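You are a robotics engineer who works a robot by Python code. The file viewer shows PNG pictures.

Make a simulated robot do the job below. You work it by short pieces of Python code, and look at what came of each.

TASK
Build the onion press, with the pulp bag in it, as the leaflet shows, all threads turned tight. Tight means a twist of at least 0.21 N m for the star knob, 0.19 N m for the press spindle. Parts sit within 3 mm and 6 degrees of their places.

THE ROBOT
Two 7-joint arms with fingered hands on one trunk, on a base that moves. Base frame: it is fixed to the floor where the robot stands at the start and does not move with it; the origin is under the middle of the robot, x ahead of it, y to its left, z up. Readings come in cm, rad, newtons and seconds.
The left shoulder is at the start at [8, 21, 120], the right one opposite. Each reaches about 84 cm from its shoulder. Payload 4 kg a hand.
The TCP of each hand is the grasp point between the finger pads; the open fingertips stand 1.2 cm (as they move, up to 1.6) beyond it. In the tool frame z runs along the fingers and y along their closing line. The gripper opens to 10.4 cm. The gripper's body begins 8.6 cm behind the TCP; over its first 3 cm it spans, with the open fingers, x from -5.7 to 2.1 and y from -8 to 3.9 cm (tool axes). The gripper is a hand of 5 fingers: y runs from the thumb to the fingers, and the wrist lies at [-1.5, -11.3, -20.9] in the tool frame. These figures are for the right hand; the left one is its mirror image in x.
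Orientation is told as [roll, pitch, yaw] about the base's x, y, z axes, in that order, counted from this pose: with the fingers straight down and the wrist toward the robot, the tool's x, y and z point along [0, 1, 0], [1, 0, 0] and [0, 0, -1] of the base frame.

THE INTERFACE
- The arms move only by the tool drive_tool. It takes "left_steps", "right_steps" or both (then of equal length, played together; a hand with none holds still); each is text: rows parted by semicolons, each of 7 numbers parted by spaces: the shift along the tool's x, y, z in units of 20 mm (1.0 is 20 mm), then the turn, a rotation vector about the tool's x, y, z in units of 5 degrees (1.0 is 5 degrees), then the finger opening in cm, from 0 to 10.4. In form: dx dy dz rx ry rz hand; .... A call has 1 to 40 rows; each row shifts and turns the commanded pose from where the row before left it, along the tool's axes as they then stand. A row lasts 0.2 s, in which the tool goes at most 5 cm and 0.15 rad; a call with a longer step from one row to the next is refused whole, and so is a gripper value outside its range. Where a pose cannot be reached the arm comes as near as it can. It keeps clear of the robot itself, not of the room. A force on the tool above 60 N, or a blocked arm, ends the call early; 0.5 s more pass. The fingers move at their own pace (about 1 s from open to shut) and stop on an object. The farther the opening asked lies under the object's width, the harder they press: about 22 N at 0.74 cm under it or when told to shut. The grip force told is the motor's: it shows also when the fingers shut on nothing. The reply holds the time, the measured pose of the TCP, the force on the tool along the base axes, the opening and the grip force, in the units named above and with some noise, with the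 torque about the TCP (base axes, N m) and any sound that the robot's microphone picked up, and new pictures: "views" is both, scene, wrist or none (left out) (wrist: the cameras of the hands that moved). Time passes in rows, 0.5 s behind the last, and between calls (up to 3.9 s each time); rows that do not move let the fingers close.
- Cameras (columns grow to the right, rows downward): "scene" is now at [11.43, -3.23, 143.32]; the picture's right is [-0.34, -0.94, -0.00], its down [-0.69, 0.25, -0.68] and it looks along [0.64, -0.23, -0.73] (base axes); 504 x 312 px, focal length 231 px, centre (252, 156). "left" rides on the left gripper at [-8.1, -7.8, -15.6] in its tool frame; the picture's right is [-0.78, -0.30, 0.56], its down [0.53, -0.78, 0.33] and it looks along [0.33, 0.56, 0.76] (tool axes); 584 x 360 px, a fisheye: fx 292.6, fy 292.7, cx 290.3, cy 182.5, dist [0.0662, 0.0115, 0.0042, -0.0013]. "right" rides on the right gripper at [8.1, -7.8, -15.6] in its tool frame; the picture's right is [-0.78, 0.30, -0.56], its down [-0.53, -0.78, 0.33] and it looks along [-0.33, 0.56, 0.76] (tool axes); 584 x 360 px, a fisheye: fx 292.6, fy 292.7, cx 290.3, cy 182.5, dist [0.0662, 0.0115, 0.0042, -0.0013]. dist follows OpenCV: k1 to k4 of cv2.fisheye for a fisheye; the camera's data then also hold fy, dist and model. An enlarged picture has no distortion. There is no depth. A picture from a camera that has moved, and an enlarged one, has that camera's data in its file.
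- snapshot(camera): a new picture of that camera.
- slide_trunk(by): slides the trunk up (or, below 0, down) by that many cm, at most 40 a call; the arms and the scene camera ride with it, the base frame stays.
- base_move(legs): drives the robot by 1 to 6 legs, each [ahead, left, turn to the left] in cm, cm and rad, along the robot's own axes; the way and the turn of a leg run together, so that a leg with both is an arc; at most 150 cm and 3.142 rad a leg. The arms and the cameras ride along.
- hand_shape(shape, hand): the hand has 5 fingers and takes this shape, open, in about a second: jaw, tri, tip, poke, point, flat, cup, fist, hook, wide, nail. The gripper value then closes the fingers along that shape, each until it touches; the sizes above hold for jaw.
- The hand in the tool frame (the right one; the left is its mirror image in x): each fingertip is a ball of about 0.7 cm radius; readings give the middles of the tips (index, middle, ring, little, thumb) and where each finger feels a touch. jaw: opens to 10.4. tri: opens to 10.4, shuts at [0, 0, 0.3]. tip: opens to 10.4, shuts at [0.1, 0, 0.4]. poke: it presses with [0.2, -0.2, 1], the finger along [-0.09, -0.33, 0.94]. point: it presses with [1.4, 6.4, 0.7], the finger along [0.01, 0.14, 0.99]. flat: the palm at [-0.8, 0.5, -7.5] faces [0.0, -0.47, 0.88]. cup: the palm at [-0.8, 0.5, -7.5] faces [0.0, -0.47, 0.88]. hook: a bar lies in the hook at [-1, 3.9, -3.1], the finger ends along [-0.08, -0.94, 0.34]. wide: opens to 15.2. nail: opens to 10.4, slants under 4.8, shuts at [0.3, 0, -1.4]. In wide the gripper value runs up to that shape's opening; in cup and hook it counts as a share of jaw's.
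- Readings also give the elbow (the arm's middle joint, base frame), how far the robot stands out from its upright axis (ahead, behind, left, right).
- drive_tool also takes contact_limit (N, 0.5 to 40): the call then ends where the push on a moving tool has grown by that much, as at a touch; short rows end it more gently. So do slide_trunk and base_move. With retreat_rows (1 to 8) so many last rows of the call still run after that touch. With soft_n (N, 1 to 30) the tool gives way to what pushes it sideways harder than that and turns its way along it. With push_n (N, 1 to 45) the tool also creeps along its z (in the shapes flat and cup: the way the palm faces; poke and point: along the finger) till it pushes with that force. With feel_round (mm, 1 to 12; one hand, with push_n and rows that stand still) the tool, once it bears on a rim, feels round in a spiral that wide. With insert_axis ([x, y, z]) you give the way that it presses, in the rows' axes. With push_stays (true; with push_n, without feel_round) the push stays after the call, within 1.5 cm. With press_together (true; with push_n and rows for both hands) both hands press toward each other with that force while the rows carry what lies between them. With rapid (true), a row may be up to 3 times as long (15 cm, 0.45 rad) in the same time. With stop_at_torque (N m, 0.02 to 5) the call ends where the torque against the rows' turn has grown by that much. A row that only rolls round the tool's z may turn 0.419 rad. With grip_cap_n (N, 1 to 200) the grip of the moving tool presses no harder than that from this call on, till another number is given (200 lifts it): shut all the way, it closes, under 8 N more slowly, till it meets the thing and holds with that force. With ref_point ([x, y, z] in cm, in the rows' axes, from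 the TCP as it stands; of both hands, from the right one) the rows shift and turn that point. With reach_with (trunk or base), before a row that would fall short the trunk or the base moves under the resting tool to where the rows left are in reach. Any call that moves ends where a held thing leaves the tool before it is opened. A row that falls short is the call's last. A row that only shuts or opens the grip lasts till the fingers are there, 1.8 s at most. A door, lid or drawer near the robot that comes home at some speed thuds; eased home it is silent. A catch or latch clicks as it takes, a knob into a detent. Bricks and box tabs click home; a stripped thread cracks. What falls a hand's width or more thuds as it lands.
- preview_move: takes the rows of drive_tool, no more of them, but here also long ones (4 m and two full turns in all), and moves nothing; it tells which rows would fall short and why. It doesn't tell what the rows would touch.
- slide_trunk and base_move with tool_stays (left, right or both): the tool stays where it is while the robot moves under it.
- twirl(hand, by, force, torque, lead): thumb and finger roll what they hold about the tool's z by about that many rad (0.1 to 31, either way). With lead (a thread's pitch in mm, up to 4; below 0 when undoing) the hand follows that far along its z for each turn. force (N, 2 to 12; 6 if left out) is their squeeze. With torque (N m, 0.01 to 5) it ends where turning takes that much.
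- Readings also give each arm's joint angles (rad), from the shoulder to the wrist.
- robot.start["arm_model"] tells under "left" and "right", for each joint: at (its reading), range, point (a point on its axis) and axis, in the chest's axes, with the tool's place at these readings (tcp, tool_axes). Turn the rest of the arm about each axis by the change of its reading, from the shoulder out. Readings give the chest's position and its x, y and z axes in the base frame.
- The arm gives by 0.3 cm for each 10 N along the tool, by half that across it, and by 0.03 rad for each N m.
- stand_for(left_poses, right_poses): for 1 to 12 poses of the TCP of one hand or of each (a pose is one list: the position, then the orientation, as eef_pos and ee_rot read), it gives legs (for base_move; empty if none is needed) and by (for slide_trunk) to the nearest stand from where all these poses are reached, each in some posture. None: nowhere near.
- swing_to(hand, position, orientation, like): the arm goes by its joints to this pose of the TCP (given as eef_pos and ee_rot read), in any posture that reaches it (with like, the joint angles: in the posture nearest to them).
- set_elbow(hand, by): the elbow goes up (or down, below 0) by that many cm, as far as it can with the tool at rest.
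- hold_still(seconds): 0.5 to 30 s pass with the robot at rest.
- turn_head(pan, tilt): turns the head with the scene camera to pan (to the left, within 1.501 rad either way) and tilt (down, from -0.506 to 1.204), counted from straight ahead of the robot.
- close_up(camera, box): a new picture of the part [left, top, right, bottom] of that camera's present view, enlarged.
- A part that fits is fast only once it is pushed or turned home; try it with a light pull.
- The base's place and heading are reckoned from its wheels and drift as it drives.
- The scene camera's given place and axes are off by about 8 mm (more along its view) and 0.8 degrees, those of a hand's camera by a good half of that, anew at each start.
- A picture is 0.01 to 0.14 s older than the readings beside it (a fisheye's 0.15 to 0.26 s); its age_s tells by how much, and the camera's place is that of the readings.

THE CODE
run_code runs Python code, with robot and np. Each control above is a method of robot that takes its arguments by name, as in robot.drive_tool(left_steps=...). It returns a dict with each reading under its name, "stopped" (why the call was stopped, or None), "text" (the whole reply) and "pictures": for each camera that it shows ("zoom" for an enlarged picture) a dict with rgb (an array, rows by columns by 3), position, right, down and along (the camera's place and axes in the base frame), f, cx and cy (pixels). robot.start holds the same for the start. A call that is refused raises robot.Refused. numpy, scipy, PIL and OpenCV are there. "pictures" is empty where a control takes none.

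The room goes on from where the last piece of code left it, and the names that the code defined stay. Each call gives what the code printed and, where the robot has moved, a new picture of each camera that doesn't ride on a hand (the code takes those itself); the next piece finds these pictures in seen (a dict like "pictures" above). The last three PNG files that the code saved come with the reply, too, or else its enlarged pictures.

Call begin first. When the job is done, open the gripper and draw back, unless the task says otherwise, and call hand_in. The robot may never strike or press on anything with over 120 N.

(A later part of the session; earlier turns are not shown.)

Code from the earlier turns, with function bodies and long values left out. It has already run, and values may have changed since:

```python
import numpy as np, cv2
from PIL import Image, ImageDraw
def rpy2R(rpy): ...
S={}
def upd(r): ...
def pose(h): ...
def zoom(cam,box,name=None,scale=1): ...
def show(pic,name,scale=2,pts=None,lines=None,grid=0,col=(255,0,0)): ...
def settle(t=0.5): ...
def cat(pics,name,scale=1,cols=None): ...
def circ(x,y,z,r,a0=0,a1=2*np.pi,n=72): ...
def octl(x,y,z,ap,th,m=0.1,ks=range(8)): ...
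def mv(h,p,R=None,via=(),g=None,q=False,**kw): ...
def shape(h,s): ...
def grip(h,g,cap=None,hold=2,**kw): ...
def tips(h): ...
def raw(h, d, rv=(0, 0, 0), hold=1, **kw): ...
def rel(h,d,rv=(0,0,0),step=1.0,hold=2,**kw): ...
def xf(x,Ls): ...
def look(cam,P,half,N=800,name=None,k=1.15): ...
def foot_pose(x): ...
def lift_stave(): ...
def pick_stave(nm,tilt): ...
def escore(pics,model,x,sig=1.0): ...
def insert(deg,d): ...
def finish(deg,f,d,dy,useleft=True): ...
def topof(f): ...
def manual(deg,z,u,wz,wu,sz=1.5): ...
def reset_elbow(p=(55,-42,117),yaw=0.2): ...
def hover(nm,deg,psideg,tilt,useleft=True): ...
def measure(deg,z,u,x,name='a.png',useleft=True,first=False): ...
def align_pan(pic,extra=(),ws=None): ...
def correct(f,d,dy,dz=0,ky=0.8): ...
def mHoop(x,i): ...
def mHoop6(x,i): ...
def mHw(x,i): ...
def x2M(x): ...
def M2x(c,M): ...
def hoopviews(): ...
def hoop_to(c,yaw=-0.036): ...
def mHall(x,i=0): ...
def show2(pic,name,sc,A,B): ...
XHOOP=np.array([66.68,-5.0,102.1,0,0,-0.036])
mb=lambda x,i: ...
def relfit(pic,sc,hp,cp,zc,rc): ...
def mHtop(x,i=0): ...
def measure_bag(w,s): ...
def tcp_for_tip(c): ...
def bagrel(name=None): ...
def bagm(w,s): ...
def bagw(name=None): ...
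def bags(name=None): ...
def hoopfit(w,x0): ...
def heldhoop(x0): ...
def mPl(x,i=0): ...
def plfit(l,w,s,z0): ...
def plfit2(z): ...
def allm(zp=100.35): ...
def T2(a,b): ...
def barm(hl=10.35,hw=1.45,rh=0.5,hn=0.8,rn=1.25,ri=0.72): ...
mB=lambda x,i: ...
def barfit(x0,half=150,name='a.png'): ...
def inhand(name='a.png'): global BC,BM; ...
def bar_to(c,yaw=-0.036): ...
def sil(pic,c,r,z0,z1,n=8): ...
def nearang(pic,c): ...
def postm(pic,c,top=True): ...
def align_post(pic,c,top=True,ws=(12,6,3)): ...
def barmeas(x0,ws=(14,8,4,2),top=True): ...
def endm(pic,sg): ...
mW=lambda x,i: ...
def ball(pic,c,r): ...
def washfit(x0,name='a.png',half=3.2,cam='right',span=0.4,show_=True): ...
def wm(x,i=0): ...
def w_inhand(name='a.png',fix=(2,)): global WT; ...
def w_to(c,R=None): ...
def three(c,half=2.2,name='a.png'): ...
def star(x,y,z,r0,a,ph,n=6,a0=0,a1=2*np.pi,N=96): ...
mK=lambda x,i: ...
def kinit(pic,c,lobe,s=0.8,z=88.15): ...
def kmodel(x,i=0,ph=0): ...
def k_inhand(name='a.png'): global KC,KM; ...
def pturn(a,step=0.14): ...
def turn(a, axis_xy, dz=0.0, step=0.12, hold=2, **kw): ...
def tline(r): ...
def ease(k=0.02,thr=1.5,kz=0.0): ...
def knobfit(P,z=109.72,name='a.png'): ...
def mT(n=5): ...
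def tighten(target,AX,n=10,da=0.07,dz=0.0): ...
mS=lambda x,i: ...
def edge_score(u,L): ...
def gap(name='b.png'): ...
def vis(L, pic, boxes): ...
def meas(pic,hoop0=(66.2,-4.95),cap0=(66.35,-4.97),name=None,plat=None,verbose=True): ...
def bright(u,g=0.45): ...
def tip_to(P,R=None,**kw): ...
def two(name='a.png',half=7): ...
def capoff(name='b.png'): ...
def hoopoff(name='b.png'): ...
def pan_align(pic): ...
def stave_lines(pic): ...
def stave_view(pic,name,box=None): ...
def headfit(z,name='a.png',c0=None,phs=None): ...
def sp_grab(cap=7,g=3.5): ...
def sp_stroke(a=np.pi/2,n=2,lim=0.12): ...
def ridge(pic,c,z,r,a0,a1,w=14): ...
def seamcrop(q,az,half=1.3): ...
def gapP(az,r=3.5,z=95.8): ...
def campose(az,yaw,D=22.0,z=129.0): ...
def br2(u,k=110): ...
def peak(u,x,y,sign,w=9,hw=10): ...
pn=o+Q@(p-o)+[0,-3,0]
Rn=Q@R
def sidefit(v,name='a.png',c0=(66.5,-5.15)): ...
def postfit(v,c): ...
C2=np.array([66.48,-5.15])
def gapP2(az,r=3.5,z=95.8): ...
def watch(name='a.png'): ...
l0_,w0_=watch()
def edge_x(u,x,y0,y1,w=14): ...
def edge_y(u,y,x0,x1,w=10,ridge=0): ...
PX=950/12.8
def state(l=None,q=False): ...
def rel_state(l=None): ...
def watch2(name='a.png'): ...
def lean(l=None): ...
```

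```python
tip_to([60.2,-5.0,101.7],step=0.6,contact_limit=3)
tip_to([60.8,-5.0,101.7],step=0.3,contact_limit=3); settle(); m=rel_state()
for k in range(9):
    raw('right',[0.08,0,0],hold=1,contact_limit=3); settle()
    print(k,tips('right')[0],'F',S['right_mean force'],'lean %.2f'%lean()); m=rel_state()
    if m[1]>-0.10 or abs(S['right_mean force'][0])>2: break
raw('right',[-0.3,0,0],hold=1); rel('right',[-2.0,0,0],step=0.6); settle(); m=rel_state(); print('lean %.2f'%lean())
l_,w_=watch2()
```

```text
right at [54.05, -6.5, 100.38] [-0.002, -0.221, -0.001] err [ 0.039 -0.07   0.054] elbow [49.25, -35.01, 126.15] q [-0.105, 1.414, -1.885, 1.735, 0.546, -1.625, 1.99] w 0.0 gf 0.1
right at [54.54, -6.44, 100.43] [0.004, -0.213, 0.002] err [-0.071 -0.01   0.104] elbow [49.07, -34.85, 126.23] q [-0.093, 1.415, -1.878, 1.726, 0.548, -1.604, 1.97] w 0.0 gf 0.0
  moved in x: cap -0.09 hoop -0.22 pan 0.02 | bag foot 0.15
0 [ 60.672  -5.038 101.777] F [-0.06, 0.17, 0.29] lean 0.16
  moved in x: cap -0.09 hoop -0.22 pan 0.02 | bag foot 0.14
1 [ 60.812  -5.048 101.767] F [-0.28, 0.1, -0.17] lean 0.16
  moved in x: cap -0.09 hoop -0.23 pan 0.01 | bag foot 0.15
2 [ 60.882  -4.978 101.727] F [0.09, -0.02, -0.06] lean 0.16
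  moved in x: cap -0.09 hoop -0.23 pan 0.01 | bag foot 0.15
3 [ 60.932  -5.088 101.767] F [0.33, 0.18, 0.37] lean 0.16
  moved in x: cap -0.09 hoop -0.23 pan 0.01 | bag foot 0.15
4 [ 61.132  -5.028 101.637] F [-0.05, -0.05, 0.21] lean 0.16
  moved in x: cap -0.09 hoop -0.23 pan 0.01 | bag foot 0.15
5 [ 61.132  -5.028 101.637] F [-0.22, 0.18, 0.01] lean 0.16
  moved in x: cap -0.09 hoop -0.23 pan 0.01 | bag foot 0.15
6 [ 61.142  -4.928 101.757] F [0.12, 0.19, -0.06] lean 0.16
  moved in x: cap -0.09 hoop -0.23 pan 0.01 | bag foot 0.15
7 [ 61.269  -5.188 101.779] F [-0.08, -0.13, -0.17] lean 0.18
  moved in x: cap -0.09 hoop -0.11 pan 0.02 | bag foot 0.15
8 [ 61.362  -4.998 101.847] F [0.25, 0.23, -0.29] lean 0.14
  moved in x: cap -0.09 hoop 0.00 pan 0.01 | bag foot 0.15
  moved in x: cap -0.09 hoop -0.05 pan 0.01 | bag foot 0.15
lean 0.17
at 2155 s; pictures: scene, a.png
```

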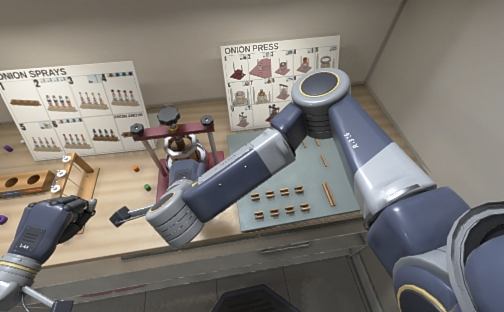

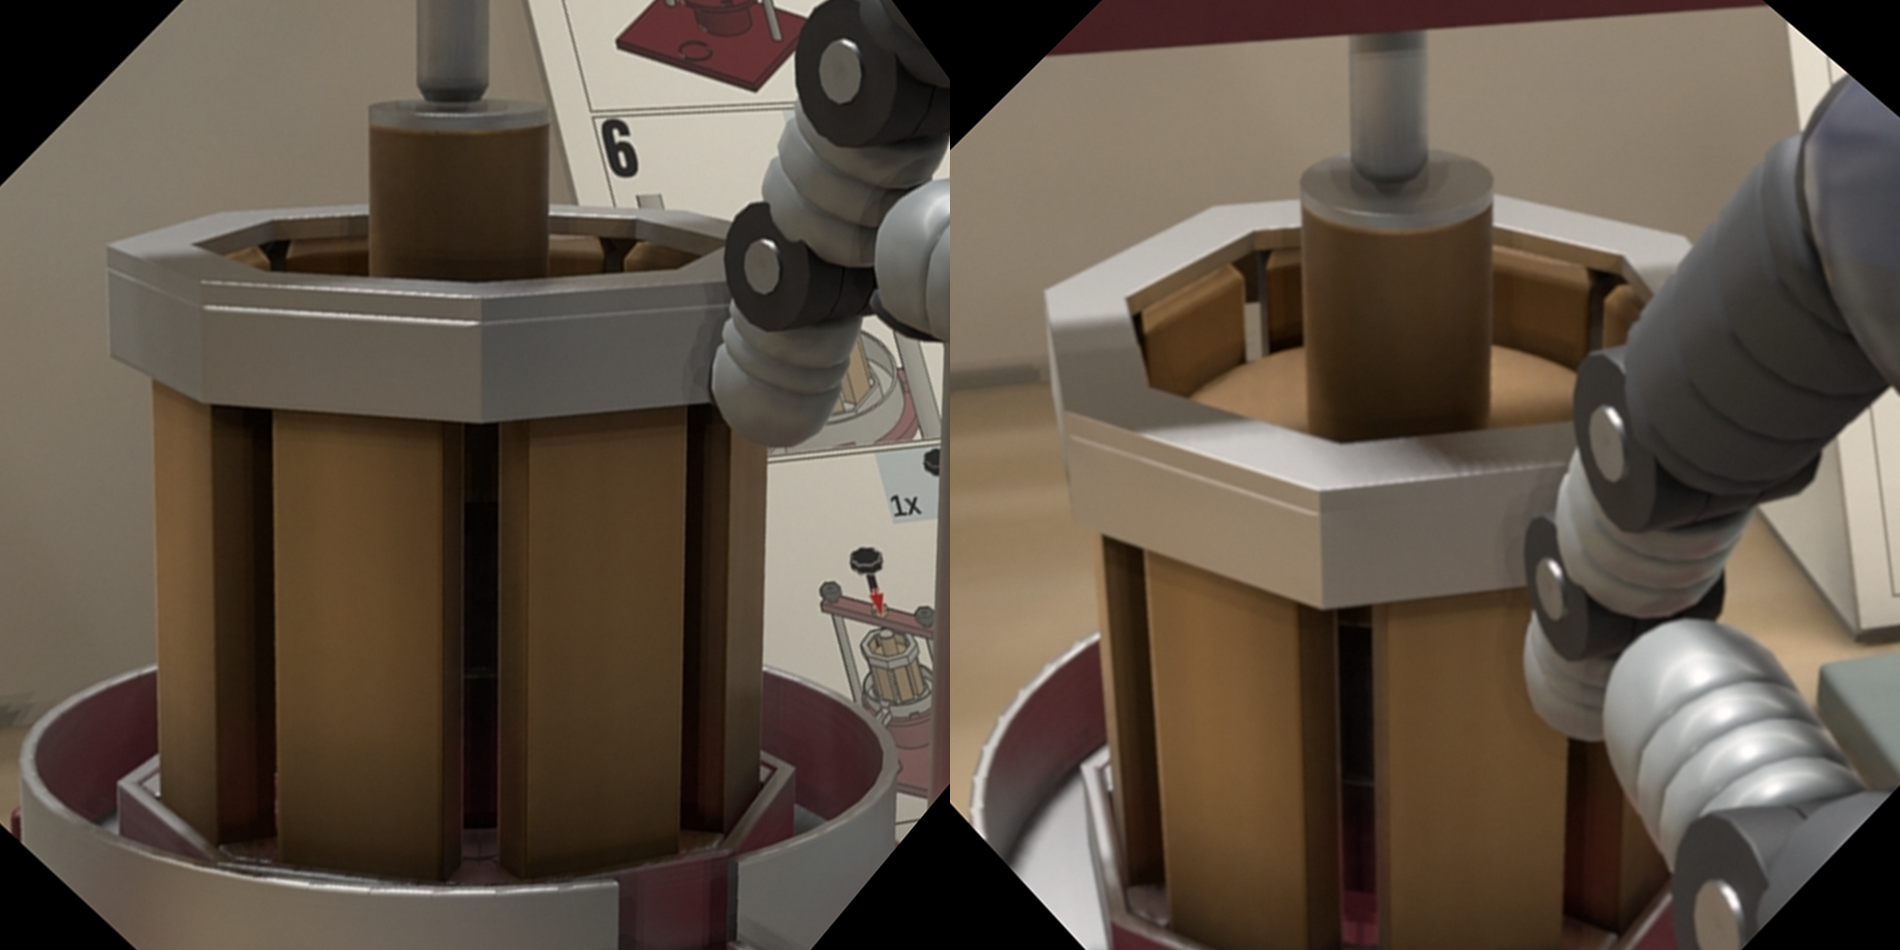

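```python
mv('right',[49,-12,112],0.2,via=[(pose('right')[0]+[-3,0,3],None)],step=2.0)
shape('right','tri'); grip('right',9.5)
GV2={}; VW={}
cb2=np.array([C2[0],C2[1],98.0]); first=True
for az,yw_ in ((112.5,-0.6),(157.5,0.1),(202.5,0.75),(247.5,1.45)):
    p=campose(az,yw_,D=24.5,z=130.5)+[-0.15,-0.15,0]
    mv('right',p,yw_,via=([([53,-2,115.5],0.1)] if first else []),step=2.0,q=True); first=False; settle()
    GV2[az]=look('right',gapP2(az),3.2,N=800); VW[az]=look('right',cb2,8,N=950)
cat([br2(GV2[157.5],200),br2(GV2[202.5],200)],'a.png'); cat([br2(GV2[112.5],200),br2(GV2[247.5],200)],'b.png')
mv('right',[62,-34,108],0.9,step=2.5,q=True); grip('right',0.5)
mv('right',pn+[-3.0,0,0],Rn,step=1.5,q=True); settle()
vR2=look('right',[66.5,-5.15,98.5],8.5,N=1400); o=sidefit(vR2,'c.png')
```

```text
right at [49.02, -12.07, 111.93] [-0.001, -0.001, 0.199] err [ 0.02 -0.07 -0.07] elbow [48.06, -43.7, 131.58] q [0.199, 1.63, -1.478, 2.054, 1.018, -1.667, 1.606] w 0.0 gf 0.0
right_eef_pos: [49.03, -12.07, 111.93] | right_ee_rot: [-0.001, -0.001, 0.199] | right_contact_force: [0.3, 0.2, -0.2] | right_mean force: [-0.11, -0.01, 0.27] | right_torque: [0.03, -0.01, 0.0] | right_width: 9.57 | right_grip_force: 0.0 | right_fingertips: [[0.9, 5.49, 0.4], [-0.86, 5.56, 0.39], [-2.51, -0.67, -5.47], [-3.62, -0.79, -6.06], [-0.02, -5.51, 0.34]]
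right_eef_pos: [61.94, -34.0, 108.17] | right_ee_rot: [-0.001, 0.001, 0.898] | right_contact_force: [-0.3, 0.9, 0.1] | right_mean force: [0.14, -0.04, -0.27] | right_torque: [0.03, 0.01, 0.0] | right_width: 0.34 | right_grip_force: 0.1 | right_fingertips: [[0.93, 0.85, 0.43], [-0.92, 0.97, 0.35], [-2.51, -0.67, -5.47], [-3.56, -0.77, -6.18], [-0.03, -1.12, 0.39]]
plat [-0.032  6.79   0.101]
pan [-0.184  5.9  ]
hoop [-0.065  4.36 ]
stem [0.013]
at 2185 s; pictures: scene, a.png, b.png, c.png
```

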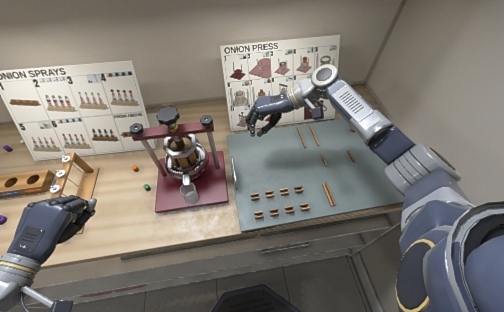

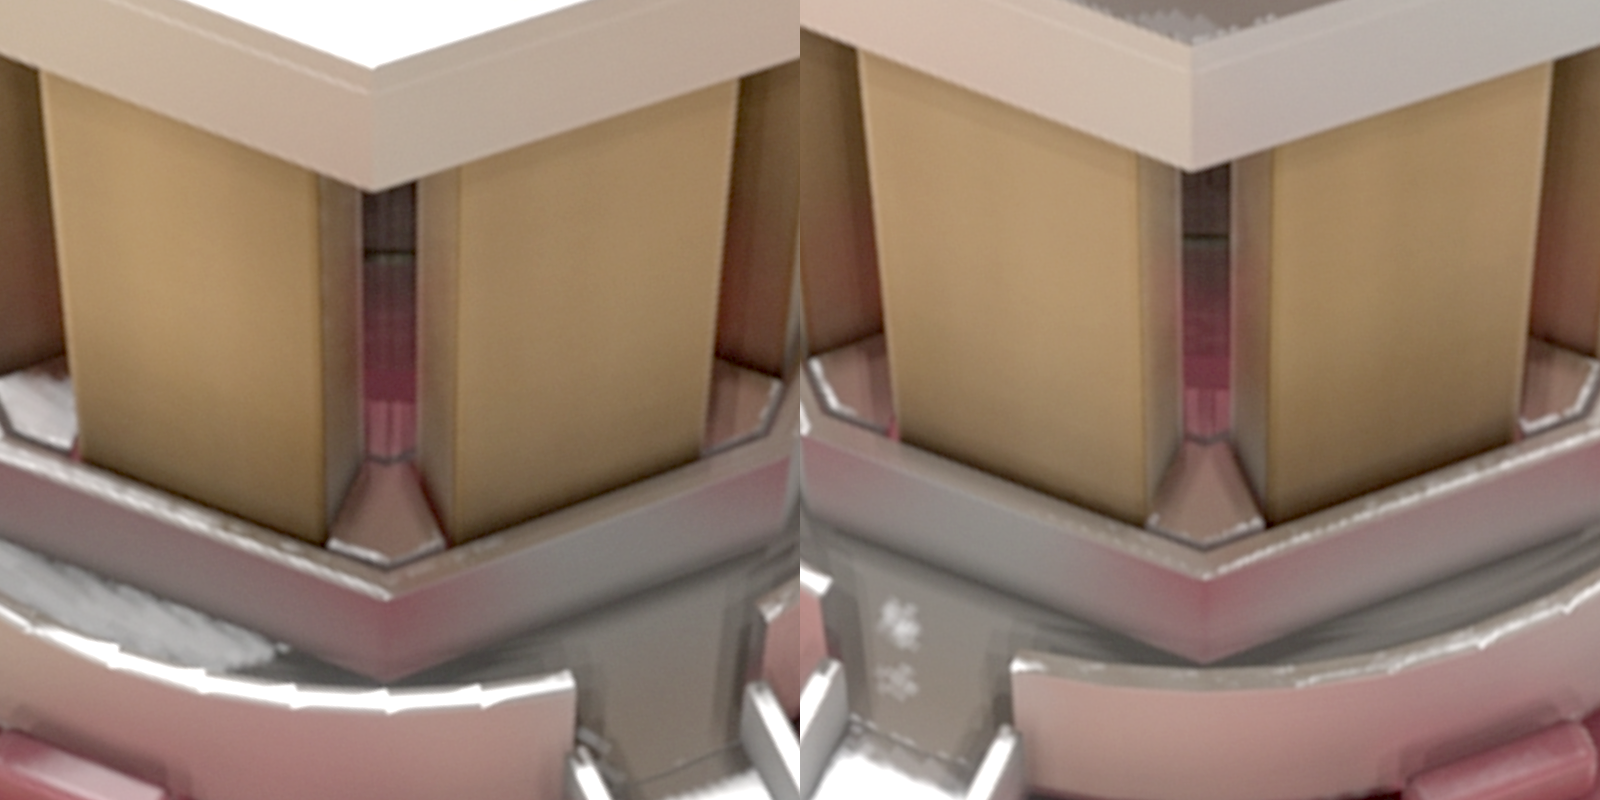

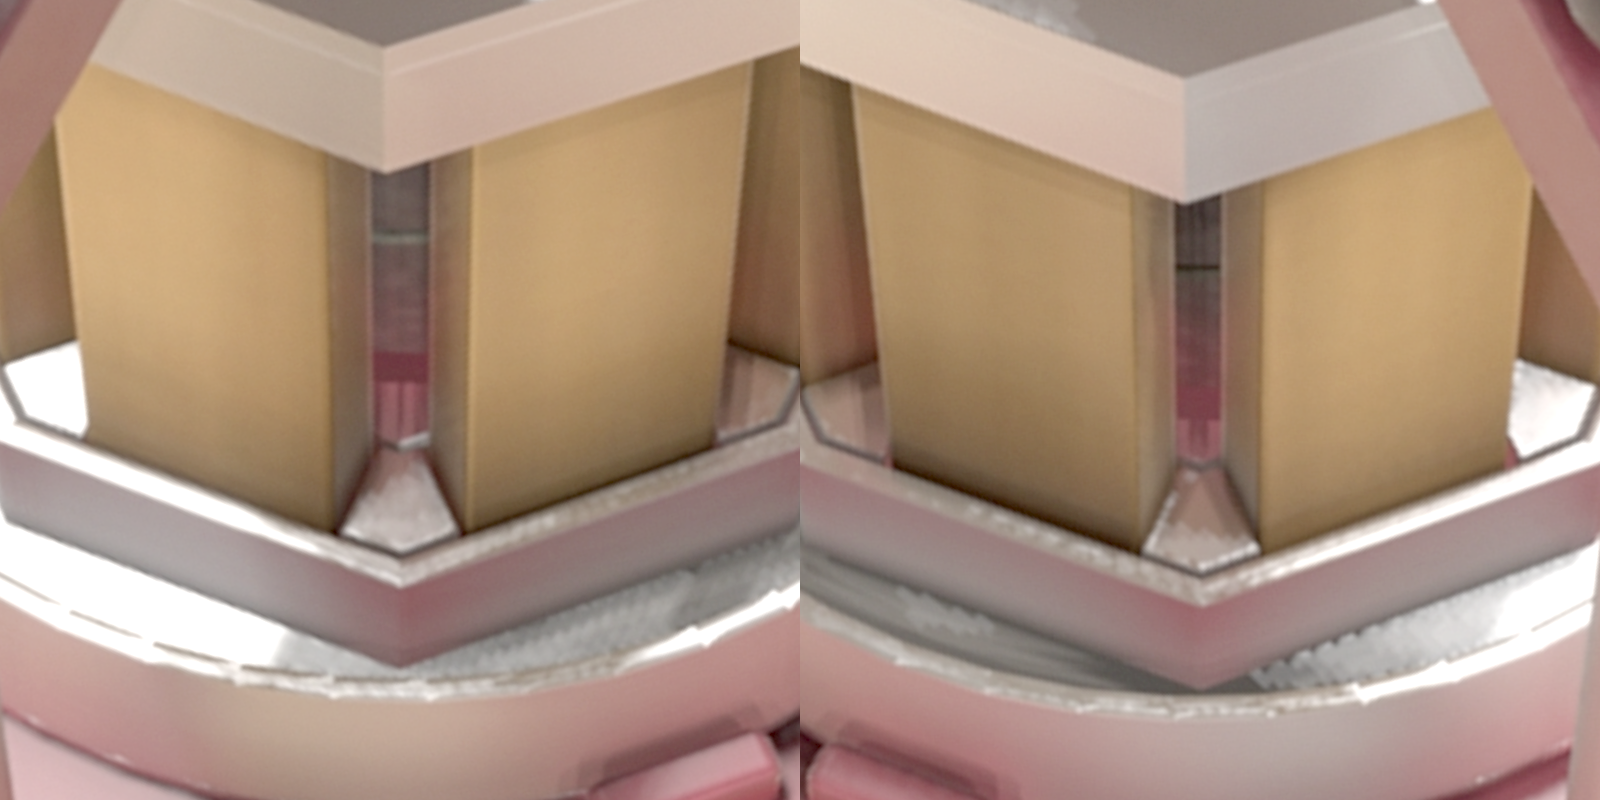

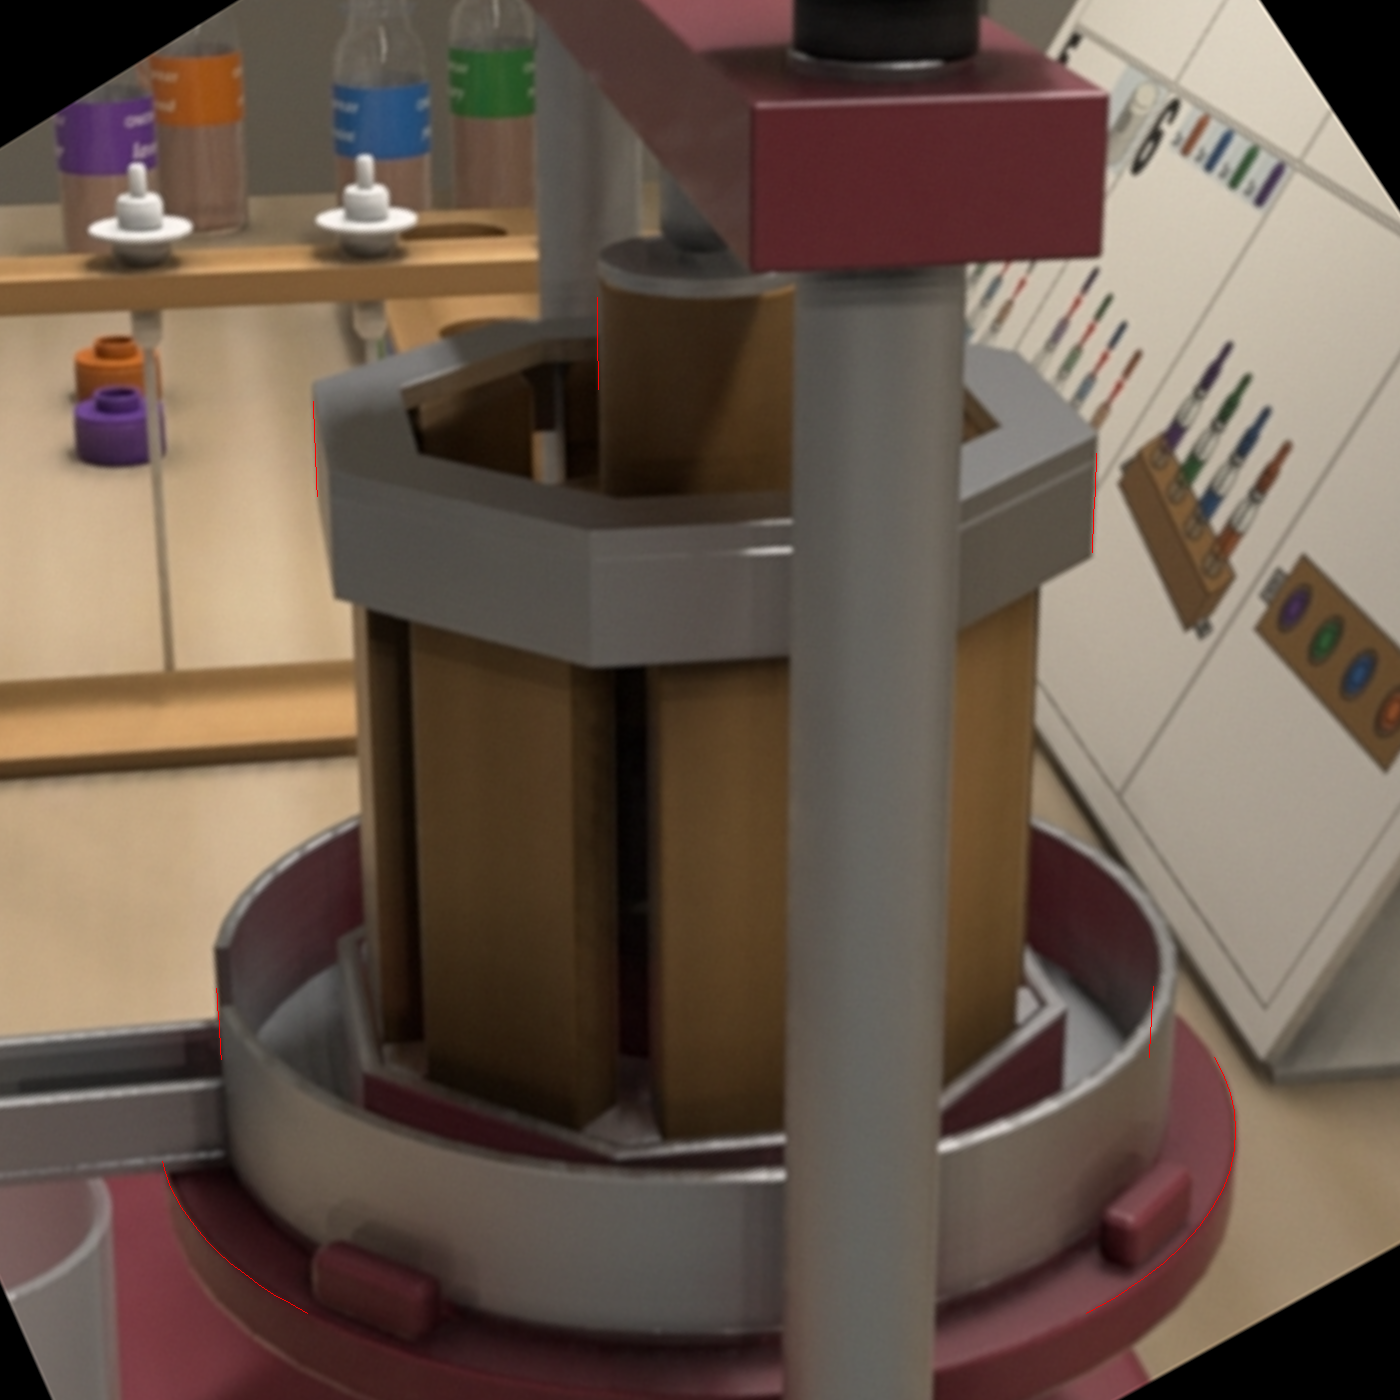

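```python
def sv(pic):
    p_=dict(pic); p_['position']=pic['position']+[0.17,0.15,0]
    q,Ls=pan_align(p_); im=show(bright(q,0.7),None,1,lines=stave_lines(q)+xf(XHOOP,octl(0,0,0,4.38,0))+[circ(66.68,-5,103.85,1.2)],col=(0,255,0)); return np.array(im.resize((950,950),Image.LANCZOS))
Image.fromarray(np.hstack([sv(VW[157.5]),sv(VW[202.5])])).save('a.png')
Image.fromarray(np.hstack([sv(VW[112.5]),sv(VW[247.5])])).save('b.png')
Image.fromarray(np.hstack([sv(look('left',cb2,8,N=950)),sv(look('right',cb2,8,N=950))])).save('c.png')
```

```text
align [-0.121  0.009]
align [ 0.047 -0.126]
align [-0.037 -0.056]
align [0.128 0.009]
align [-0.067 -0.044]
align [-0.076 -0.036]
at 2185 s; pictures: a.png, b.png, c.png
```

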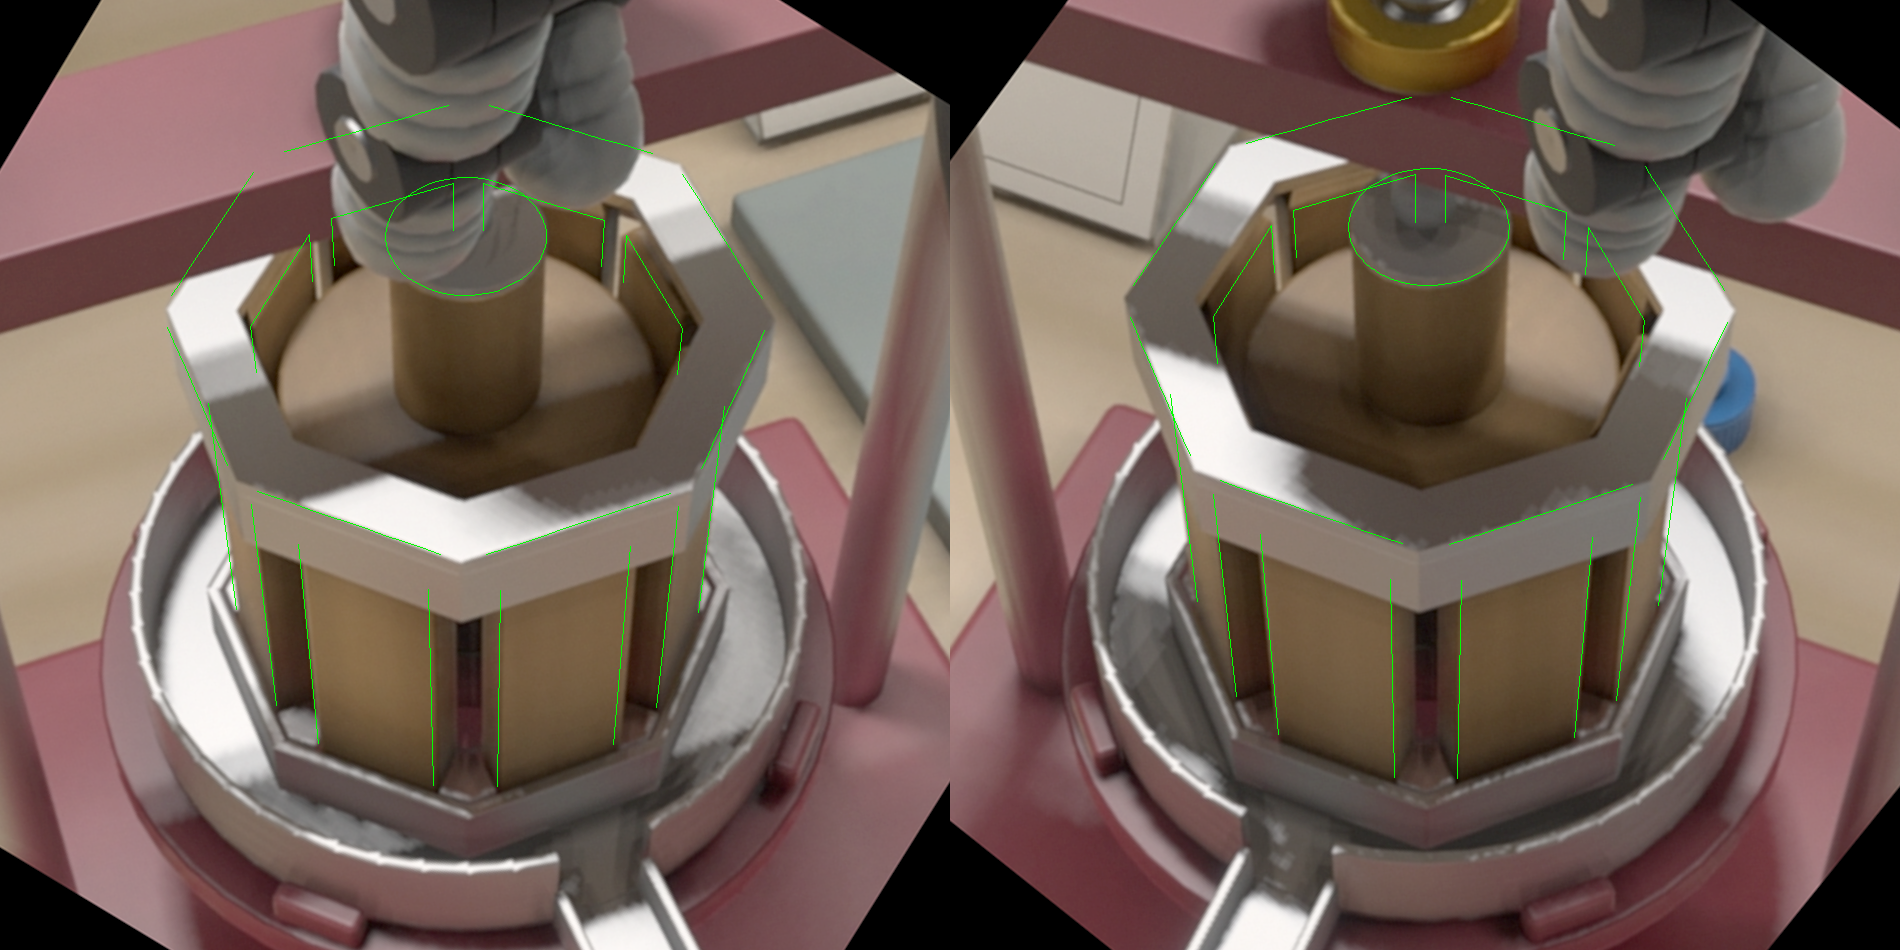

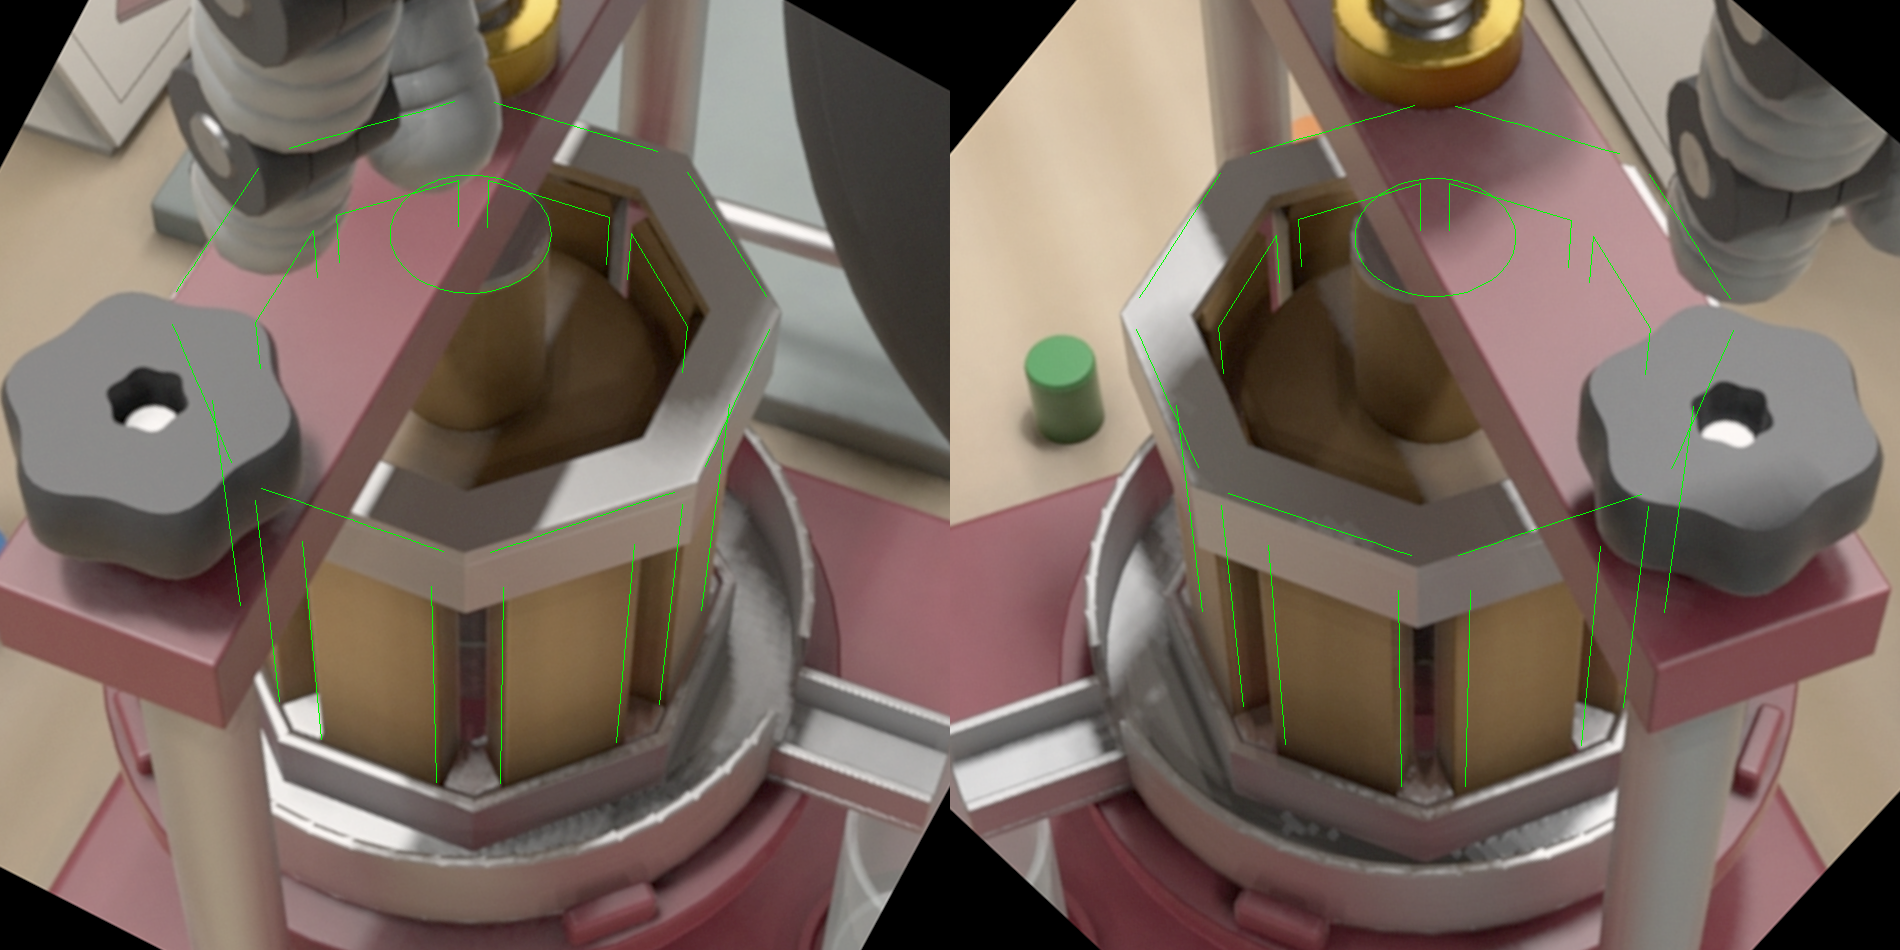

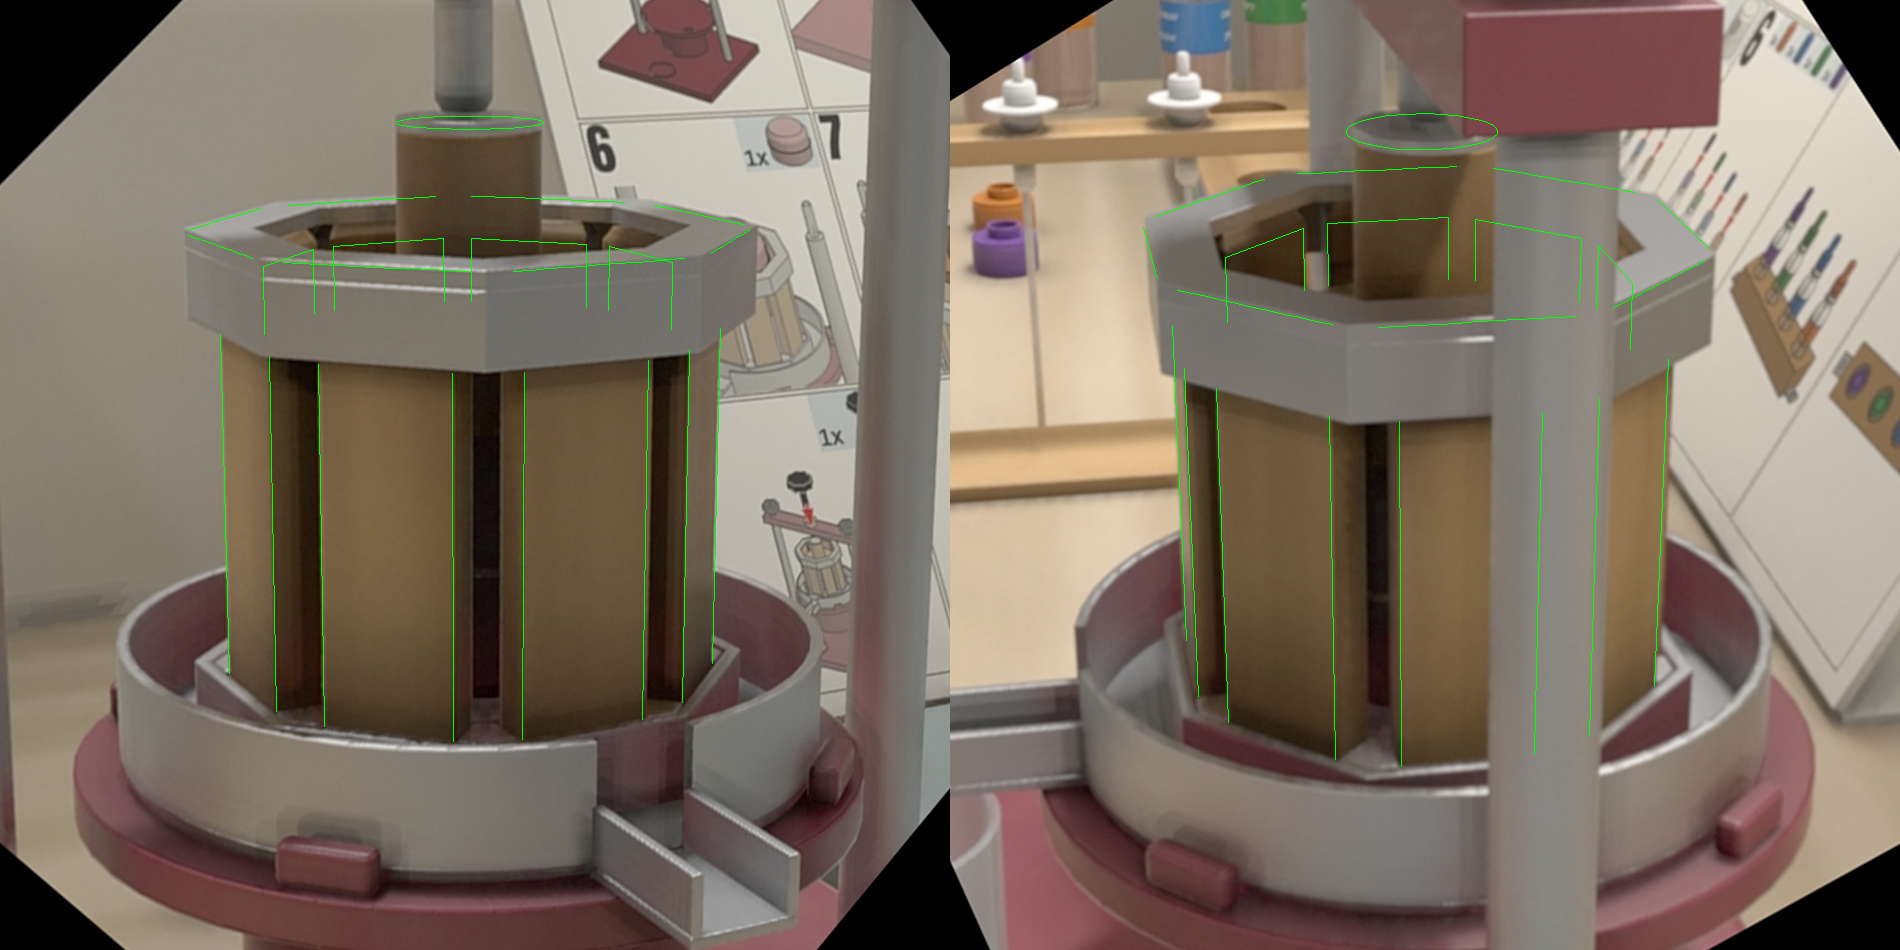

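```python
mv('right',[58,-34,108],0.8,step=2.5)
mv('right',[47,-30,113],0.2,step=2.5)
r=robot.base_move(legs=[[-11,0,0]]); upd(r)
print(r['text'])
```

```text
right at [58.04, -33.92, 108.02] [0.0, -0.001, 0.802] err [0.04 0.08 0.02] elbow [29.77, -62.81, 121.12] q [1.126, 1.278, -1.384, 1.862, 1.419, -1.185, -0.136] w 0.3 gf 0.0
right at [46.91, -29.99, 113.12] [-0.006, 0.001, 0.201] err [-0.09  0.01  0.12] elbow [32.87, -62.7, 127.01] q [1.03, 1.48, -1.281, 2.428, 1.134, -1.569, 1.119] w 0.3 gf 0.1
time_s: 2191.7
left_eef_pos: [39.62, 14.7, 105.0]
left_ee_rot: [0.299, -0.798, -0.605]
left_contact_force: [-0.1, -0.5, 0.3]
left_torque: [0.0, -0.01, 0.0]
left_width: 9.6
left_grip_force: 0.0
left_shape: fist
left_fingertips: [[-0.59, -0.56, -5.8], [1.0, -0.78, -5.78], [2.56, -1.0, -6.23], [3.72, -1.07, -6.6], [-2.0, 1.87, -1.89]]
left_joint angles: [1.47, -0.229, -0.337, 2.058, 1.384, -1.552, -1.504]
left_elbow: [7.34, -2.08, 101.15]
right_eef_pos: [36.04, -29.71, 112.93]
right_ee_rot: [0.001, -0.002, 0.2]
right_contact_force: [-0.2, -0.6, -0.4]
right_torque: [0.01, 0.03, 0.01]
right_width: 0.3
right_grip_force: 0.1
right_shape: tri
right_fingertips: [[0.93, 0.85, 0.43], [-0.9, 0.85, 0.4], [-2.51, -0.67, -5.47], [-3.74, -0.82, -6.17], [-0.03, -1.12, 0.39]]
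right_joint angles: [1.037, 1.475, -1.283, 2.428, 1.131, -1.562, 1.115]
right_elbow: [21.97, -62.57, 126.48]
trunk travel left (down, up): [-67.5, 16.5]
robot x, y, heading: [0.55, -14.64, -0.006]
stands out: [40.7, 27.0, 43.9, 54.1]
chest position: [0.72, -14.74, 129.99]
chest axes: [[1.0, -0.0036, -0.0009], [0.0036, 1.0, 0.0004], [0.0009, -0.0004, 1.0]]
head pan, tilt: [-0.201, 0.951]
at 2192 s; pictures: scene
```

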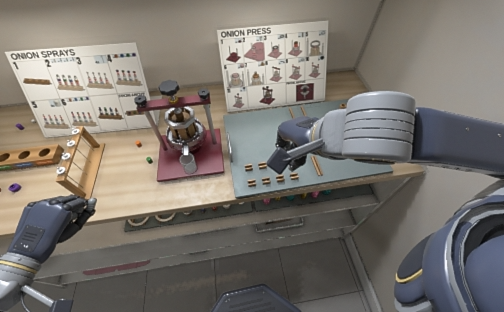

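```python
shape('right','jaw'); shape('left','jaw')
r=robot.hold_still(seconds=1.5); upd(r)
print({k:r[k] for k in ['left_width','right_width','left_eef_pos','right_eef_pos','left_contact_force','right_contact_force']})
zoom('scene',[125,70,245,190],'a.png',2)
zoom('scene',[210,15,340,115],'b.png',2)
zoom('scene',[120,60,420,240],'c.png',2)
```

```text
{'left_width': 10.28, 'right_width': 9.83, 'left_eef_pos': [39.65, 14.69, 105.0], 'right_eef_pos': [36.06, -29.7, 112.91], 'left_contact_force': [0.1, -0.5, -0.6], 'right_contact_force': [0.5, 0.0, 0.2]}
at 2195 s; pictures: scene, a.png, b.png, c.png
```

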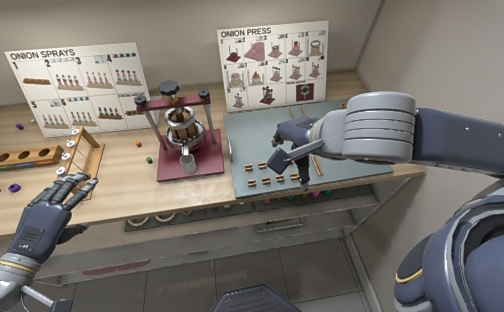

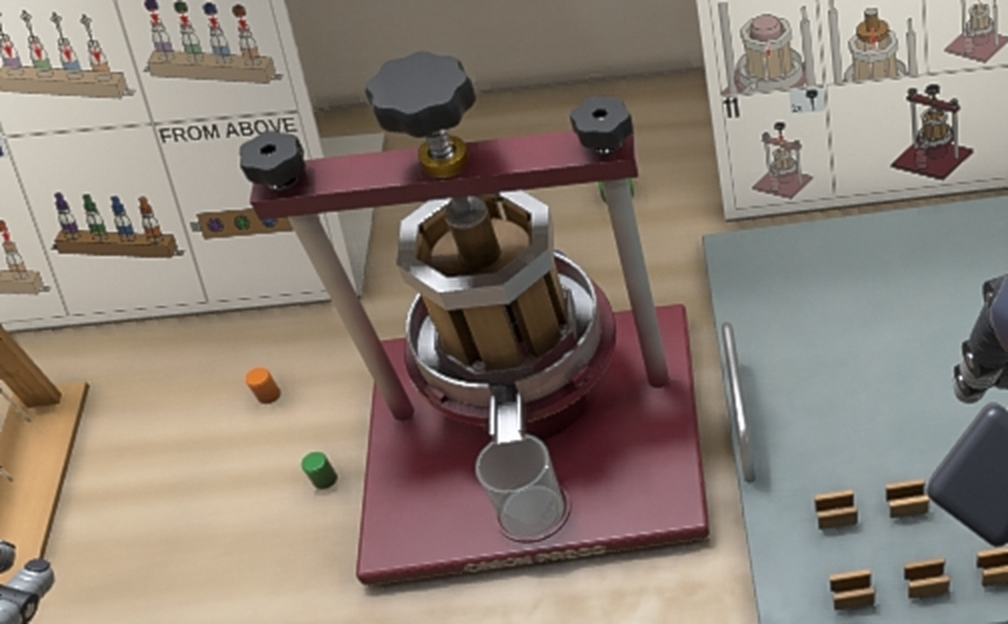

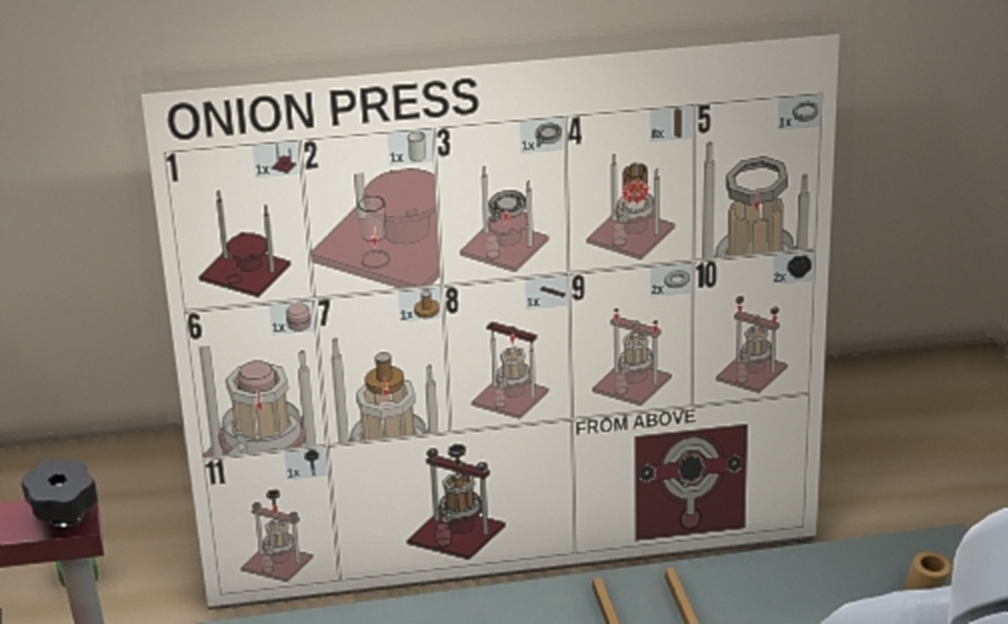

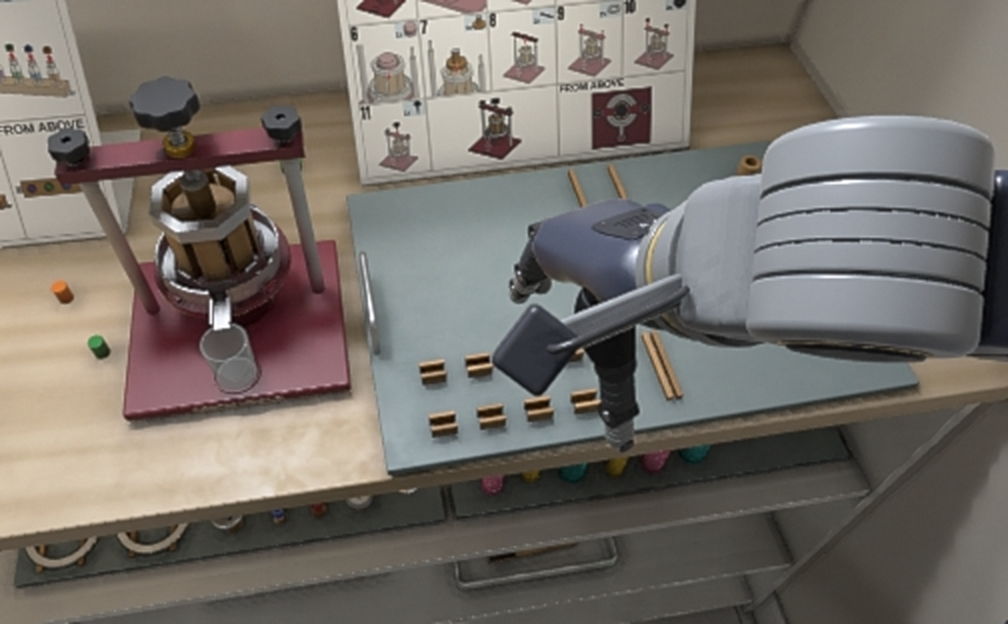

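Request:
hand_in()

```text
Handed in.
```

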